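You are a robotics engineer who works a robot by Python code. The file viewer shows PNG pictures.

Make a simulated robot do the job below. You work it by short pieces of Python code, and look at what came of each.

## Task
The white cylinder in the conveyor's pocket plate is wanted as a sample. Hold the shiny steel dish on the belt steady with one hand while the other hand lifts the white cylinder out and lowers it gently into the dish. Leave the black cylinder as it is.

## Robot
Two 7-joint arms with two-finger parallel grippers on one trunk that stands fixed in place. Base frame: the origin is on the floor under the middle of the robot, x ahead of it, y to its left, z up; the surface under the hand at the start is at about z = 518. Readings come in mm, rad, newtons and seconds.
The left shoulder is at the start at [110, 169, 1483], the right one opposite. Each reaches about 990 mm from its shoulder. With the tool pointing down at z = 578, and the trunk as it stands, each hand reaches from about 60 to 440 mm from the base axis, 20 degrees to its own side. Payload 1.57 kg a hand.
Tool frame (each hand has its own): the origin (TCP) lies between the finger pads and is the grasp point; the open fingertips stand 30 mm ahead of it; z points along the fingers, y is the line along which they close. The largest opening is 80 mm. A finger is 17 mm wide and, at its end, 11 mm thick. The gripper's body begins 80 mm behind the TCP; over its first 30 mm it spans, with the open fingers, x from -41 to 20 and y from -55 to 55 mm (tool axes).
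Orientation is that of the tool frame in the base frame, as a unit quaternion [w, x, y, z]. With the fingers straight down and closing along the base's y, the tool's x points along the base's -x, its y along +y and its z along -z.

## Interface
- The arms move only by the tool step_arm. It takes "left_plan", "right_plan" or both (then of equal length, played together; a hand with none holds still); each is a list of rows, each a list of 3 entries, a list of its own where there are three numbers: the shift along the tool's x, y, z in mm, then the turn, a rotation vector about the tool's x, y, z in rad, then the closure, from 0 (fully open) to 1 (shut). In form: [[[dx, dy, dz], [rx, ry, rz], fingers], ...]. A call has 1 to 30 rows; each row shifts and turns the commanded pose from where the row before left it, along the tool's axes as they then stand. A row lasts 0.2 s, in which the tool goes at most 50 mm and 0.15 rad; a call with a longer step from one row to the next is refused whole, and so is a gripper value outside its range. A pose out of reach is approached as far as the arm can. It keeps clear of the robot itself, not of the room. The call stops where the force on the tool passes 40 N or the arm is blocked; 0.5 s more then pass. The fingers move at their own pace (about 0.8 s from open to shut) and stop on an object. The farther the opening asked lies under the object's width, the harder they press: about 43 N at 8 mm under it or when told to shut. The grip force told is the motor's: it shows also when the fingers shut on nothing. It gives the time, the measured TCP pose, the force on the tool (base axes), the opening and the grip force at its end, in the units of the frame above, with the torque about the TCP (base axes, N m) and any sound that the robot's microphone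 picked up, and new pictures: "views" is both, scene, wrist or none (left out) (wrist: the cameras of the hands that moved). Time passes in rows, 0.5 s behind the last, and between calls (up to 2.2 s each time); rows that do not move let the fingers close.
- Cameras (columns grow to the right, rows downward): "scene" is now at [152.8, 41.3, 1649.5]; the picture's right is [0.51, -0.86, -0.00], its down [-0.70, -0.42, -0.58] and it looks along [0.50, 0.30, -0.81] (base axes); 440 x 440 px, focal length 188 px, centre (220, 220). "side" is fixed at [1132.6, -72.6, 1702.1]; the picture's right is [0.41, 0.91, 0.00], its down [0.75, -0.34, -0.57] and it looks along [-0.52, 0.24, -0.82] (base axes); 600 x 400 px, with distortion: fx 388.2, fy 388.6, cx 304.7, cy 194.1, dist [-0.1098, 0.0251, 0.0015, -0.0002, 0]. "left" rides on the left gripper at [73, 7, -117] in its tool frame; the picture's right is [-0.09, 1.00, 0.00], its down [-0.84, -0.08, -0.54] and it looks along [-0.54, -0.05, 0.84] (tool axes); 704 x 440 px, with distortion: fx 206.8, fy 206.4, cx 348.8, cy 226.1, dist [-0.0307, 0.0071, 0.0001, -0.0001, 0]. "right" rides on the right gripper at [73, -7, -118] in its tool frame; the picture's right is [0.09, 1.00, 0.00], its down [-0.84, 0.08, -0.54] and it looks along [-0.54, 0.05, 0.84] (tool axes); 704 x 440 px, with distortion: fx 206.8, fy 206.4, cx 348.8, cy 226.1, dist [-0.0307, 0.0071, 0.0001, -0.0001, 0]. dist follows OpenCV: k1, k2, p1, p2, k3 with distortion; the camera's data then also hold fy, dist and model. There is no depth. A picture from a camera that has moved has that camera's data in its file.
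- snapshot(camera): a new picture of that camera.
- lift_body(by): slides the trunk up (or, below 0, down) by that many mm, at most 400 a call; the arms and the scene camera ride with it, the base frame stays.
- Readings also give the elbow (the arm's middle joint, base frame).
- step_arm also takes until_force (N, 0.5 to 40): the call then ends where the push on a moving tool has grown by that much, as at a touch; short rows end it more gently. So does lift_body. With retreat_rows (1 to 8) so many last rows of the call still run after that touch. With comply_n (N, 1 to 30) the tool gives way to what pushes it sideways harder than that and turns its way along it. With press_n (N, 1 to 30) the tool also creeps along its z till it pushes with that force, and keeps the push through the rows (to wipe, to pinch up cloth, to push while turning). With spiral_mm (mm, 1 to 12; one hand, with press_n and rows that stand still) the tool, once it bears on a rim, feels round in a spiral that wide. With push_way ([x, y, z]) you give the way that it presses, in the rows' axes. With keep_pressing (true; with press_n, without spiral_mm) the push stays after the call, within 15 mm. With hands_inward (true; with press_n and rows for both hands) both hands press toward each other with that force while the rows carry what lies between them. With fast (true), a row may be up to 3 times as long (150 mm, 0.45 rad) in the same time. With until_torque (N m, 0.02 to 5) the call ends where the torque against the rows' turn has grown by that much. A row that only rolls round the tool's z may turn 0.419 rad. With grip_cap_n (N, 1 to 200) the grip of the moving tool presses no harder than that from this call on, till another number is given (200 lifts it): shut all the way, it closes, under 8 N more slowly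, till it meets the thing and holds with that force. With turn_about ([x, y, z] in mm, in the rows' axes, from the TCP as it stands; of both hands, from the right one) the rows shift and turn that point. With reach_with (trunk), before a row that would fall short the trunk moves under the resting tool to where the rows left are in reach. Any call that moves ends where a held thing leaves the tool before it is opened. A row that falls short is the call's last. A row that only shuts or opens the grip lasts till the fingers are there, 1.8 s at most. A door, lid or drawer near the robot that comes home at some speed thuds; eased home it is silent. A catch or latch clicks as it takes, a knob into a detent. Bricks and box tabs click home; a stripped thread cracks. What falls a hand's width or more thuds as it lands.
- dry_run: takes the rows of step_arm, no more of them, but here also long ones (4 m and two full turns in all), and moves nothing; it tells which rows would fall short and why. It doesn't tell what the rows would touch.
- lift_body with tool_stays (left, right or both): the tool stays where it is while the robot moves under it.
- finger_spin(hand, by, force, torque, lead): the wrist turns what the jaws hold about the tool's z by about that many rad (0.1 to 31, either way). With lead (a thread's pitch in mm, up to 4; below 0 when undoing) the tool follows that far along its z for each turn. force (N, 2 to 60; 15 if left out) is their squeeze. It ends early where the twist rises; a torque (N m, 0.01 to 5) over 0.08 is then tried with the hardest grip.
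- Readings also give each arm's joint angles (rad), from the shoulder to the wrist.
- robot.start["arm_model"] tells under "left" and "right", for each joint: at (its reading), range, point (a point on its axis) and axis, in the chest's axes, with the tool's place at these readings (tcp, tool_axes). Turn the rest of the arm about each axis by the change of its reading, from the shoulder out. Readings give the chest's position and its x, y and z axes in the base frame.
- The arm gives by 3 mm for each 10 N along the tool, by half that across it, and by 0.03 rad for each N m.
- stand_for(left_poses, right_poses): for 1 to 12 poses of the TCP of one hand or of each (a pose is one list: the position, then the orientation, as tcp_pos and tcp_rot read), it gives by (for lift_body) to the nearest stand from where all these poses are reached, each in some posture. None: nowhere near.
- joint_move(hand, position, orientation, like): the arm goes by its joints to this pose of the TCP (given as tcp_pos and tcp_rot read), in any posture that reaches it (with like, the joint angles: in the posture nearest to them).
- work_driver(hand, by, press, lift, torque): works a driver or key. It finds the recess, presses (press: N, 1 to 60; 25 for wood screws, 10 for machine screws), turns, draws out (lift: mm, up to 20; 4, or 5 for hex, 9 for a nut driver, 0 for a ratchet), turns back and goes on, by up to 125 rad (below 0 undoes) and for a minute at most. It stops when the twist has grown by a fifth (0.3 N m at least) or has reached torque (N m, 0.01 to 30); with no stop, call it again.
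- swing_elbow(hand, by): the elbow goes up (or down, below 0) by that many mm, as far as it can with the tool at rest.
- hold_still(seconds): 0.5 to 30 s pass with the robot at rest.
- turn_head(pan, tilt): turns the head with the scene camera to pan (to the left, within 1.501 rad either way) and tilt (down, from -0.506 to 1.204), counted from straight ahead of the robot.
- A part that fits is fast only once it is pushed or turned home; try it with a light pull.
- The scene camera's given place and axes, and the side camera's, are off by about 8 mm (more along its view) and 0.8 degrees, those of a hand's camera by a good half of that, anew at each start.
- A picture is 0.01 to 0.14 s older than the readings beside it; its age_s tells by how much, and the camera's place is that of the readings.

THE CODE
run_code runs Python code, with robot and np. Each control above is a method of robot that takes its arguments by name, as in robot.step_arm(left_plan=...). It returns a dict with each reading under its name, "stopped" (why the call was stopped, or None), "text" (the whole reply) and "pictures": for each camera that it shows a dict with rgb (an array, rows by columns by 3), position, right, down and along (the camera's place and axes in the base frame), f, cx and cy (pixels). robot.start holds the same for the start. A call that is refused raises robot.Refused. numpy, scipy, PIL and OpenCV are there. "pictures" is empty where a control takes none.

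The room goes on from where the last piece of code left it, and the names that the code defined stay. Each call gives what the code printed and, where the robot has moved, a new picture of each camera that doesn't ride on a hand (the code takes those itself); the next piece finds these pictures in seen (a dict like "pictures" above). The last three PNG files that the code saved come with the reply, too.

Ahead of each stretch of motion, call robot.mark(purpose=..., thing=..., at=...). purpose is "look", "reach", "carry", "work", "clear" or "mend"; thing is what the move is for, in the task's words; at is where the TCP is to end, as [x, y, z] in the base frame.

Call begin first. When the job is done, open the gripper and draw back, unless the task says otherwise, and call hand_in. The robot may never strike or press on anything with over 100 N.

Request:
begin()

```text
The code runs in /workdir/runs/start0.
t: 0.0
left_tcp_pos: [575.9, 419.5, 1219.1]
left_tcp_rot: [-0.001, -0.001, 1.0, -0.002]
left_wrist_force: [0.0, 0.9, -0.8]
left_wrist_torque: [-0.01, -0.01, 0.02]
left_finger_gap: 79.9
left_finger_force: 0.1
left_joint angles: [1.438, 0.648, -0.578, 0.094, 0.391, -0.691, -0.112]
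left_elbow: [379.3, 397.7, 1439.7]
right_tcp_pos: [671.1, -185.4, 1195.3]
right_tcp_rot: [0.0, 0.0, 1.0, 0.0]
right_wrist_force: [0.4, -0.4, 0.3]
right_wrist_torque: [0.03, -0.01, 0.02]
right_finger_gap: 80.0
right_finger_force: 0.1
right_joint angles: [0.778, 0.609, -0.478, 0.084, 0.232, -0.681, 0.272]
right_elbow: [480.1, -237.0, 1416.6]
trunk travel left (down, up): [-796.0, 94.0]
chest position: [3.9, 0.4, 1396.4]
chest axes: [[1.0, -0.0002, -0.0031], [0.0002, 1.0, -0.0006], [0.0031, 0.0006, 1.0]]
head pan, tilt: [0.536, 0.949]
at 0 s; pictures: scene, side
```

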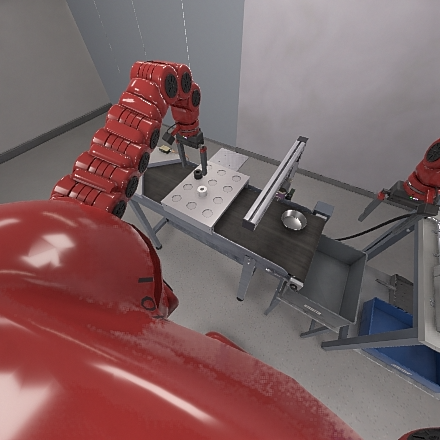

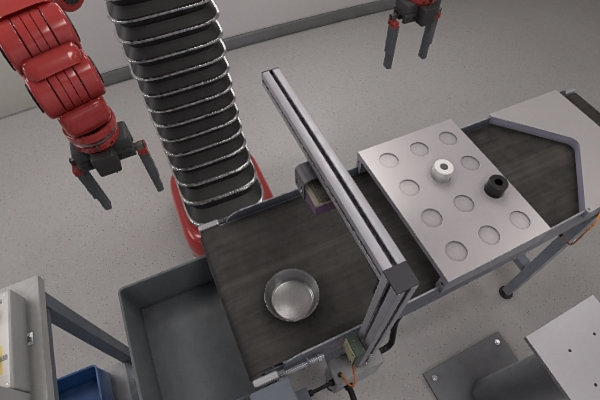

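```python
from PIL import Image
import cv2
print(robot.start.keys())
print(robot.start['arm_model'])
pics={}
for c in ['scene','side','left','right']:
    r=robot.snapshot(camera=c)
    p=r['pictures'][c]
    pics[c]=p
    print(c,{k:v for k,v in p.items() if k!='rgb'})
def save(name,a,s=2,box=None):
    im=Image.fromarray(np.asarray(a).astype(np.uint8))
    if box: im=im.crop(box)
    im=im.resize((int(im.width*s),int(im.height*s)),Image.LANCZOS)
    im.save(name)
save('l.png',pics['left']['rgb'])
save('r.png',pics['right']['rgb'])
save('side.png',pics['side']['rgb'],2.5)
```

```text
dict_keys(['stopped', 'text', 't', 'left_tcp_pos', 'left_tcp_rot', 'left_wrist_force', 'left_wrist_torque', 'left_finger_gap', 'left_finger_force', 'left_joint angles', 'left_elbow', 'right_tcp_pos', 'right_tcp_rot', 'right_wrist_force', 'right_wrist_torque', 'right_finger_gap', 'right_finger_force', 'right_joint angles', 'right_elbow', 'trunk travel left (down, up)', 'chest position', 'chest axes', 'head pan, tilt', 'pictures', 'arm_model'])
{'left': {'at': [1.43867, 0.64804, -0.57753, 0.09477, 0.39183, -0.69045, -0.11222], 'range': [[-2.46091, 2.46091], [-0.41888, 0.64577], [-0.62832, 0.62832], [-0.29671, 0.64577], [-2.86234, 2.86234], [-0.68068, 0.68068], [-3.00197, 3.00197]], 'point': [[105.4, 168.5, 86.0], [117.8, 258.0, -60.4], [161.8, 351.5, -21.6], [376.9, 396.9, 42.7], [426.9, 402.6, 70.6], [567.2, 418.7, 42.2], [567.5, 418.7, -17.8]], 'axis': [[-0.0031, -0.0006, 1.0], [2.9738, -0.3953, 0.0089], [-0.1019, -0.7243, 1.8615], [1.1564, -3.5896, -1.3333], [-0.8691, -0.1001, -0.4844], [0.3419, -2.9805, 0.0024], [-0.0053, 0.0002, 1.0]], 'slides': [False, False, False, False, False, False, False], 'tcp': [568.3, 418.6, -172.8], 'tool_axes': [[-1.0, -0.0021, -0.0053], [-0.0021, 1.0, -0.0002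], [0.0053, -0.0002, -1.0]]}, 'right': {'at': [0.77894, 0.60842, -0.47874, 0.08378, 0.23283, -0.68033, 0.27157], 'range': [[-2.46091, 2.46091], [-0.41888, 0.64577], [-0.62832, 0.62832], [-0.29671, 0.64577], [-2.86234, 2.86234], [-0.68068, 0.68068], [-3.00197, 3.00197]], 'point': [[105.4, -170.3, 85.8], [167.8, -231.2, -66.3], [261.2, -286.3, -38.7], [476.7, -237.9, 22.8], [526.0, -224.2, 49.2], [662.2, -186.4, 17.9], [662.5, -186.3, -42.1]], 'axis': [[0.0031, 0.0006, -1.0], [-2.1075, -2.1351, -0.0078], [0.3642, -0.3524, -1.9347], [0.6328, -3.863, 0.8227], [0.8565, 0.2379, 0.4581], [0.802, -2.8908, 0.0016], [0.0054, 0.001, -1.0]], 'slides': [False, False, False, False, False, False, False], 'tcp': [663.4, -186.2, -197.1], 'tool_axes': [[-1.0, 0.001, -0.0054], [0.001, 1.0, 0.001], [0.0054, 0.001, -1.0]]}}
scene {'position': array([ 152.8,   41.3, 1649.5]), 'right': array([ 0.5109, -0.8596, -0.0011]), 'down': array([-0.7004, -0.4156, -0.5803]), 'along': array([ 0.4984,  0.2972, -0.8144]), 'f': 188.0, 'cx': 220.0, 'cy': 220.0, 'age_s': 0.026}
side {'position': array([1132.6,  -72.6, 1702.1]), 'right': array([0.4135, 0.9105, 0.    ]), 'down': array([ 0.7472, -0.3394, -0.5714]), 'along': array([-0.5202,  0.2363, -0.8207]), 'f': 388.2, 'cx': 304.7, 'cy': 194.1, 'fy': 388.6, 'dist': array([-0.1098,  0.0251,  0.0015, -0.0002,  0.    ]), 'model': 'radial', 'age_s': 0.092}
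left {'position': array([ 503.6,  426.9, 1336.5]), 'right': array([ 9.100e-02,  9.958e-01, -1.000e-04]), 'down': array([ 0.8375, -0.0766,  0.5411]), 'along': array([ 0.5388, -0.0493, -0.841 ]), 'f': 206.8, 'cx': 348.8, 'cy': 226.1, 'fy': 206.4, 'dist': array([-0.0307,  0.0071,  0.0001, -0.0001,  0.    ]), 'model': 'radial', 'age_s': 0.046}
right {'position': array([ 597.6, -192. , 1312.8]), 'right': array([-9.050e-02,  9.959e-01, -9.000e-04]), 'down': array([0.8371, 0.0765, 0.5417]), 'along': array([ 0.5396,  0.0483, -0.8406]), 'f': 206.8, 'cx': 348.8, 'cy': 226.1, 'fy': 206.4, 'dist': array([-0.0307,  0.0071,  0.0001, -0.0001,  0.    ]), 'model': 'radial', 'age_s': 0.031}
at 0 s; pictures: l.png, r.png, side.png
```

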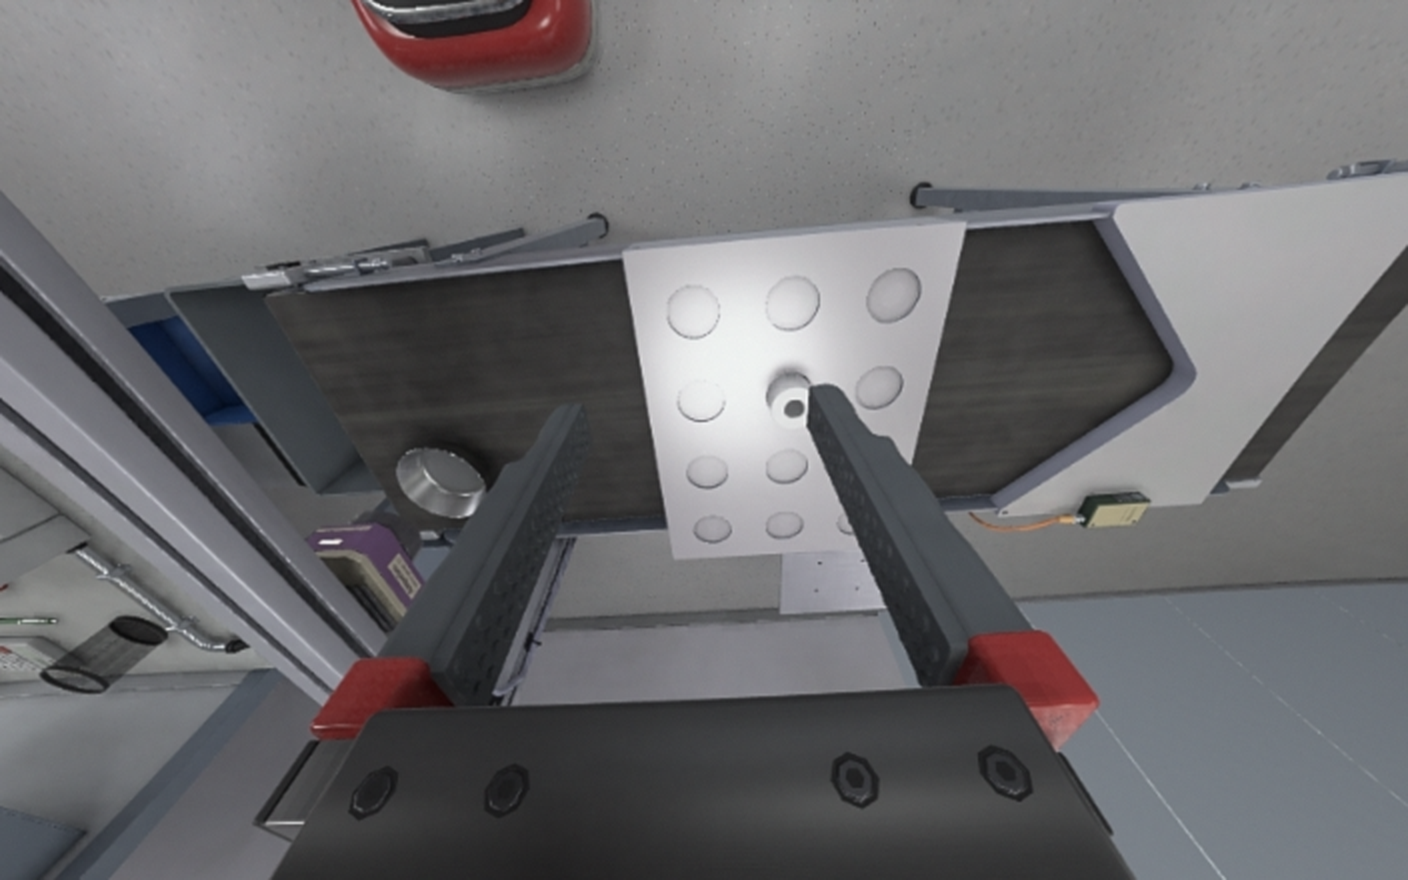

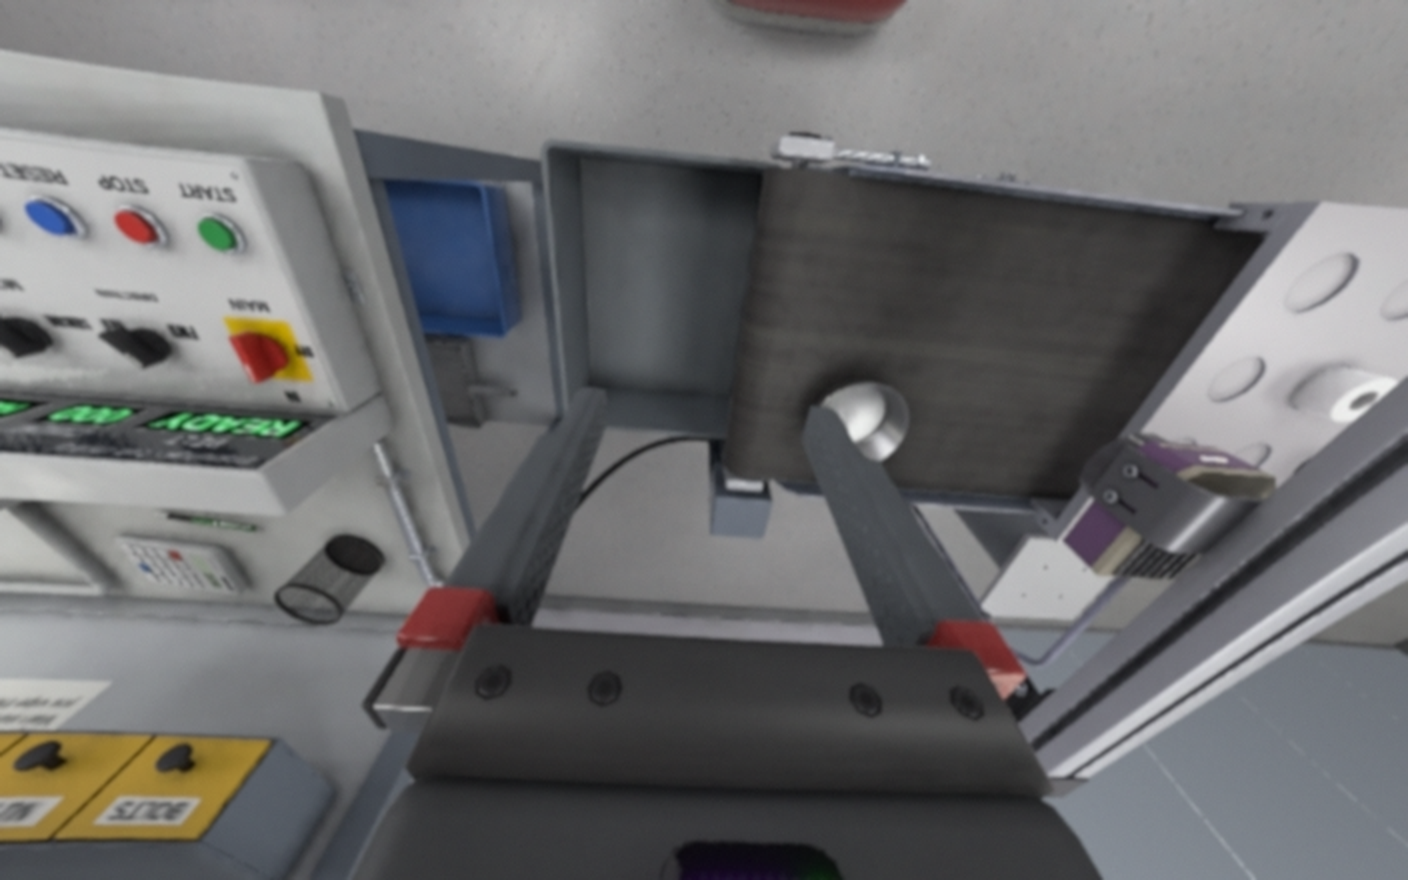

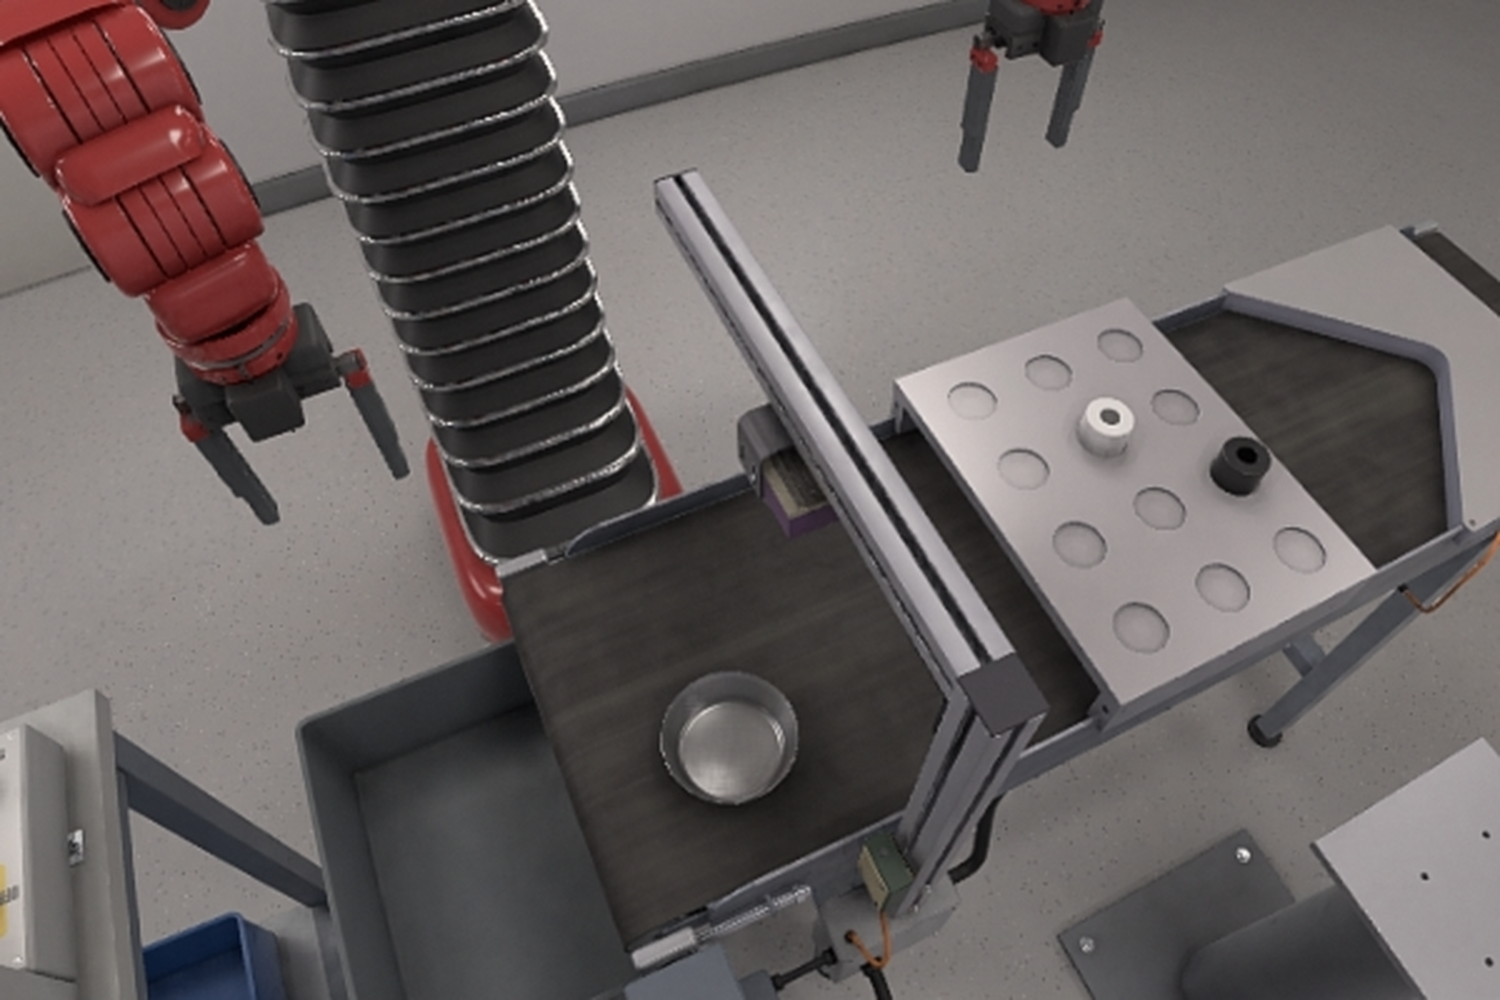

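```python
save('a.png',pics['scene']['rgb'],6,(140,110,370,340))
save('b.png',pics['side']['rgb'],6,(340,100,570,300))
save('c.png',pics['side']['rgb'],5,(180,50,450,400))
```

```text
at 0 s; pictures: a.png, b.png, c.png
```

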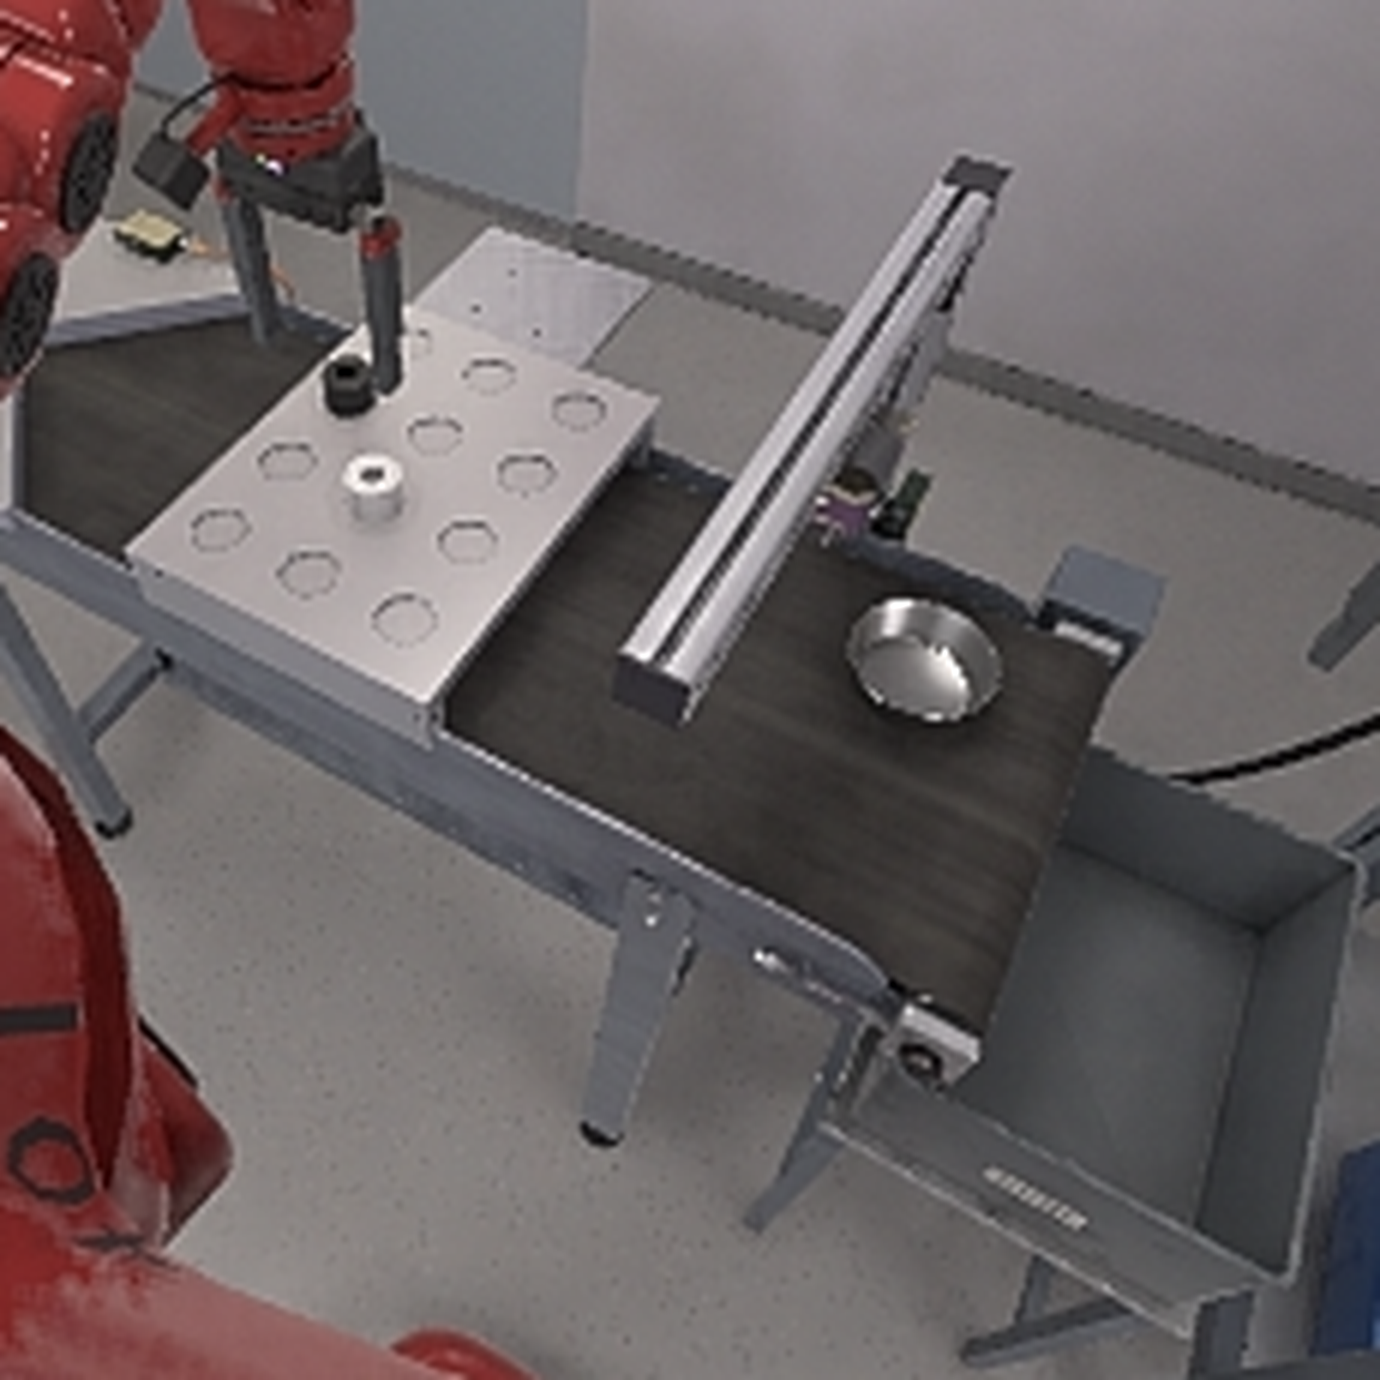

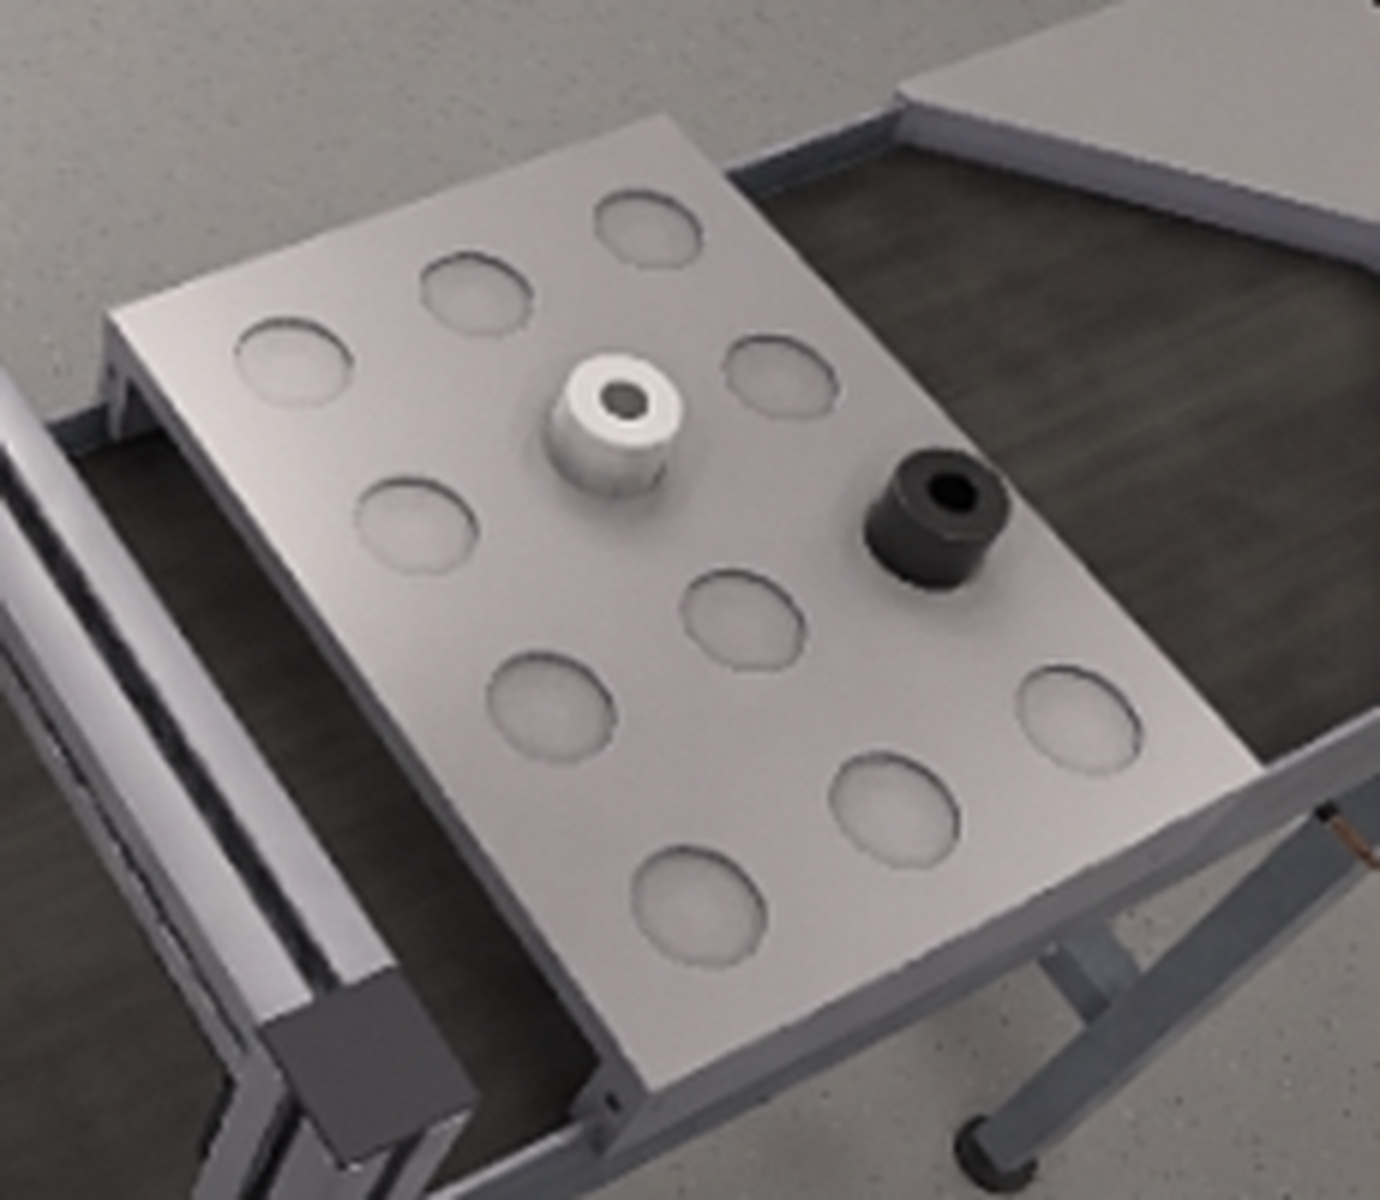

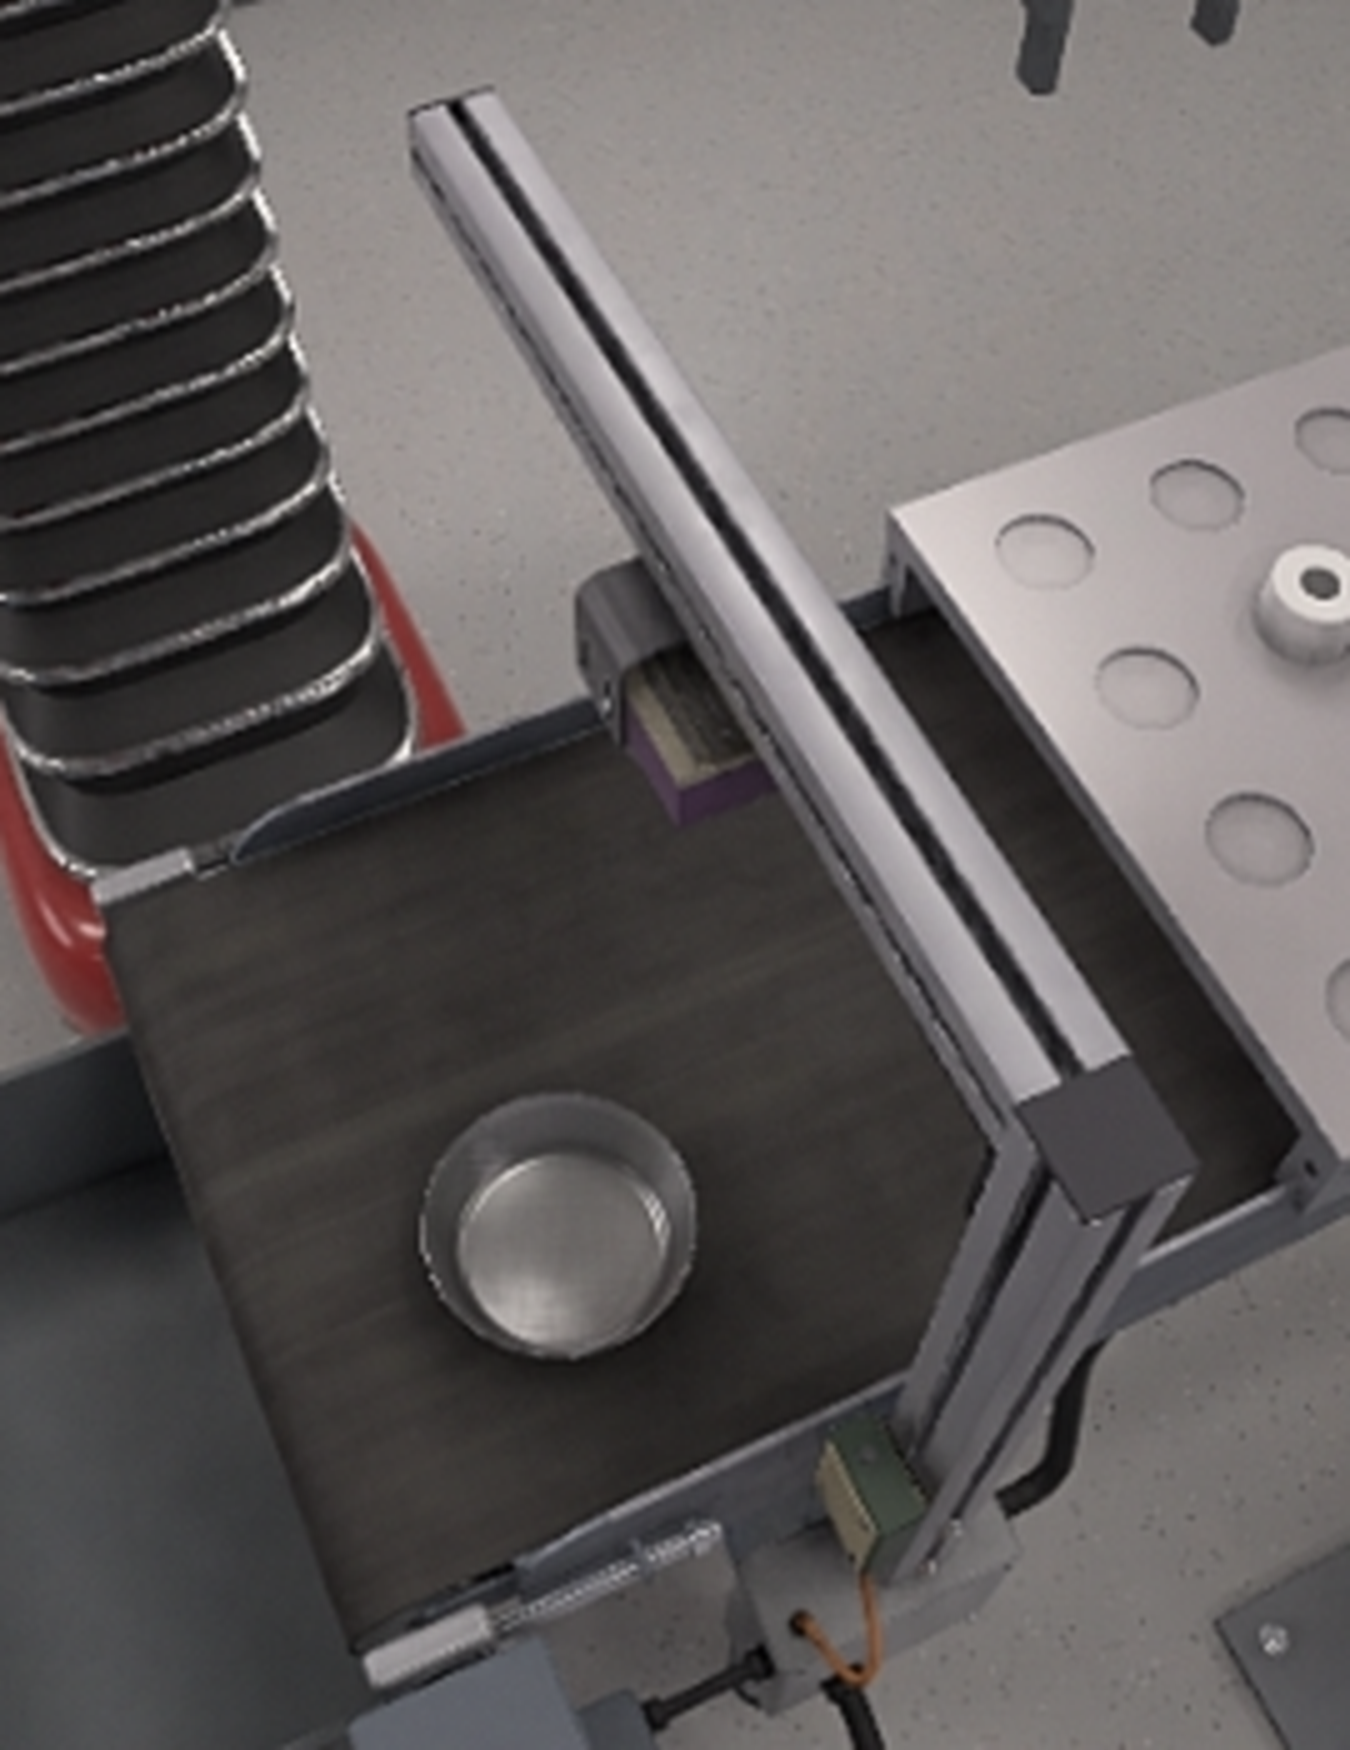

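```python
save('a.png',pics['left']['rgb'],7,(300,95,500,295))
save('b.png',pics['right']['rgb'],5,(360,50,704,320))
save('c.png',pics['left']['rgb'],6,(100,100,330,330))
```

```text
at 0 s; pictures: a.png, b.png, c.png
```

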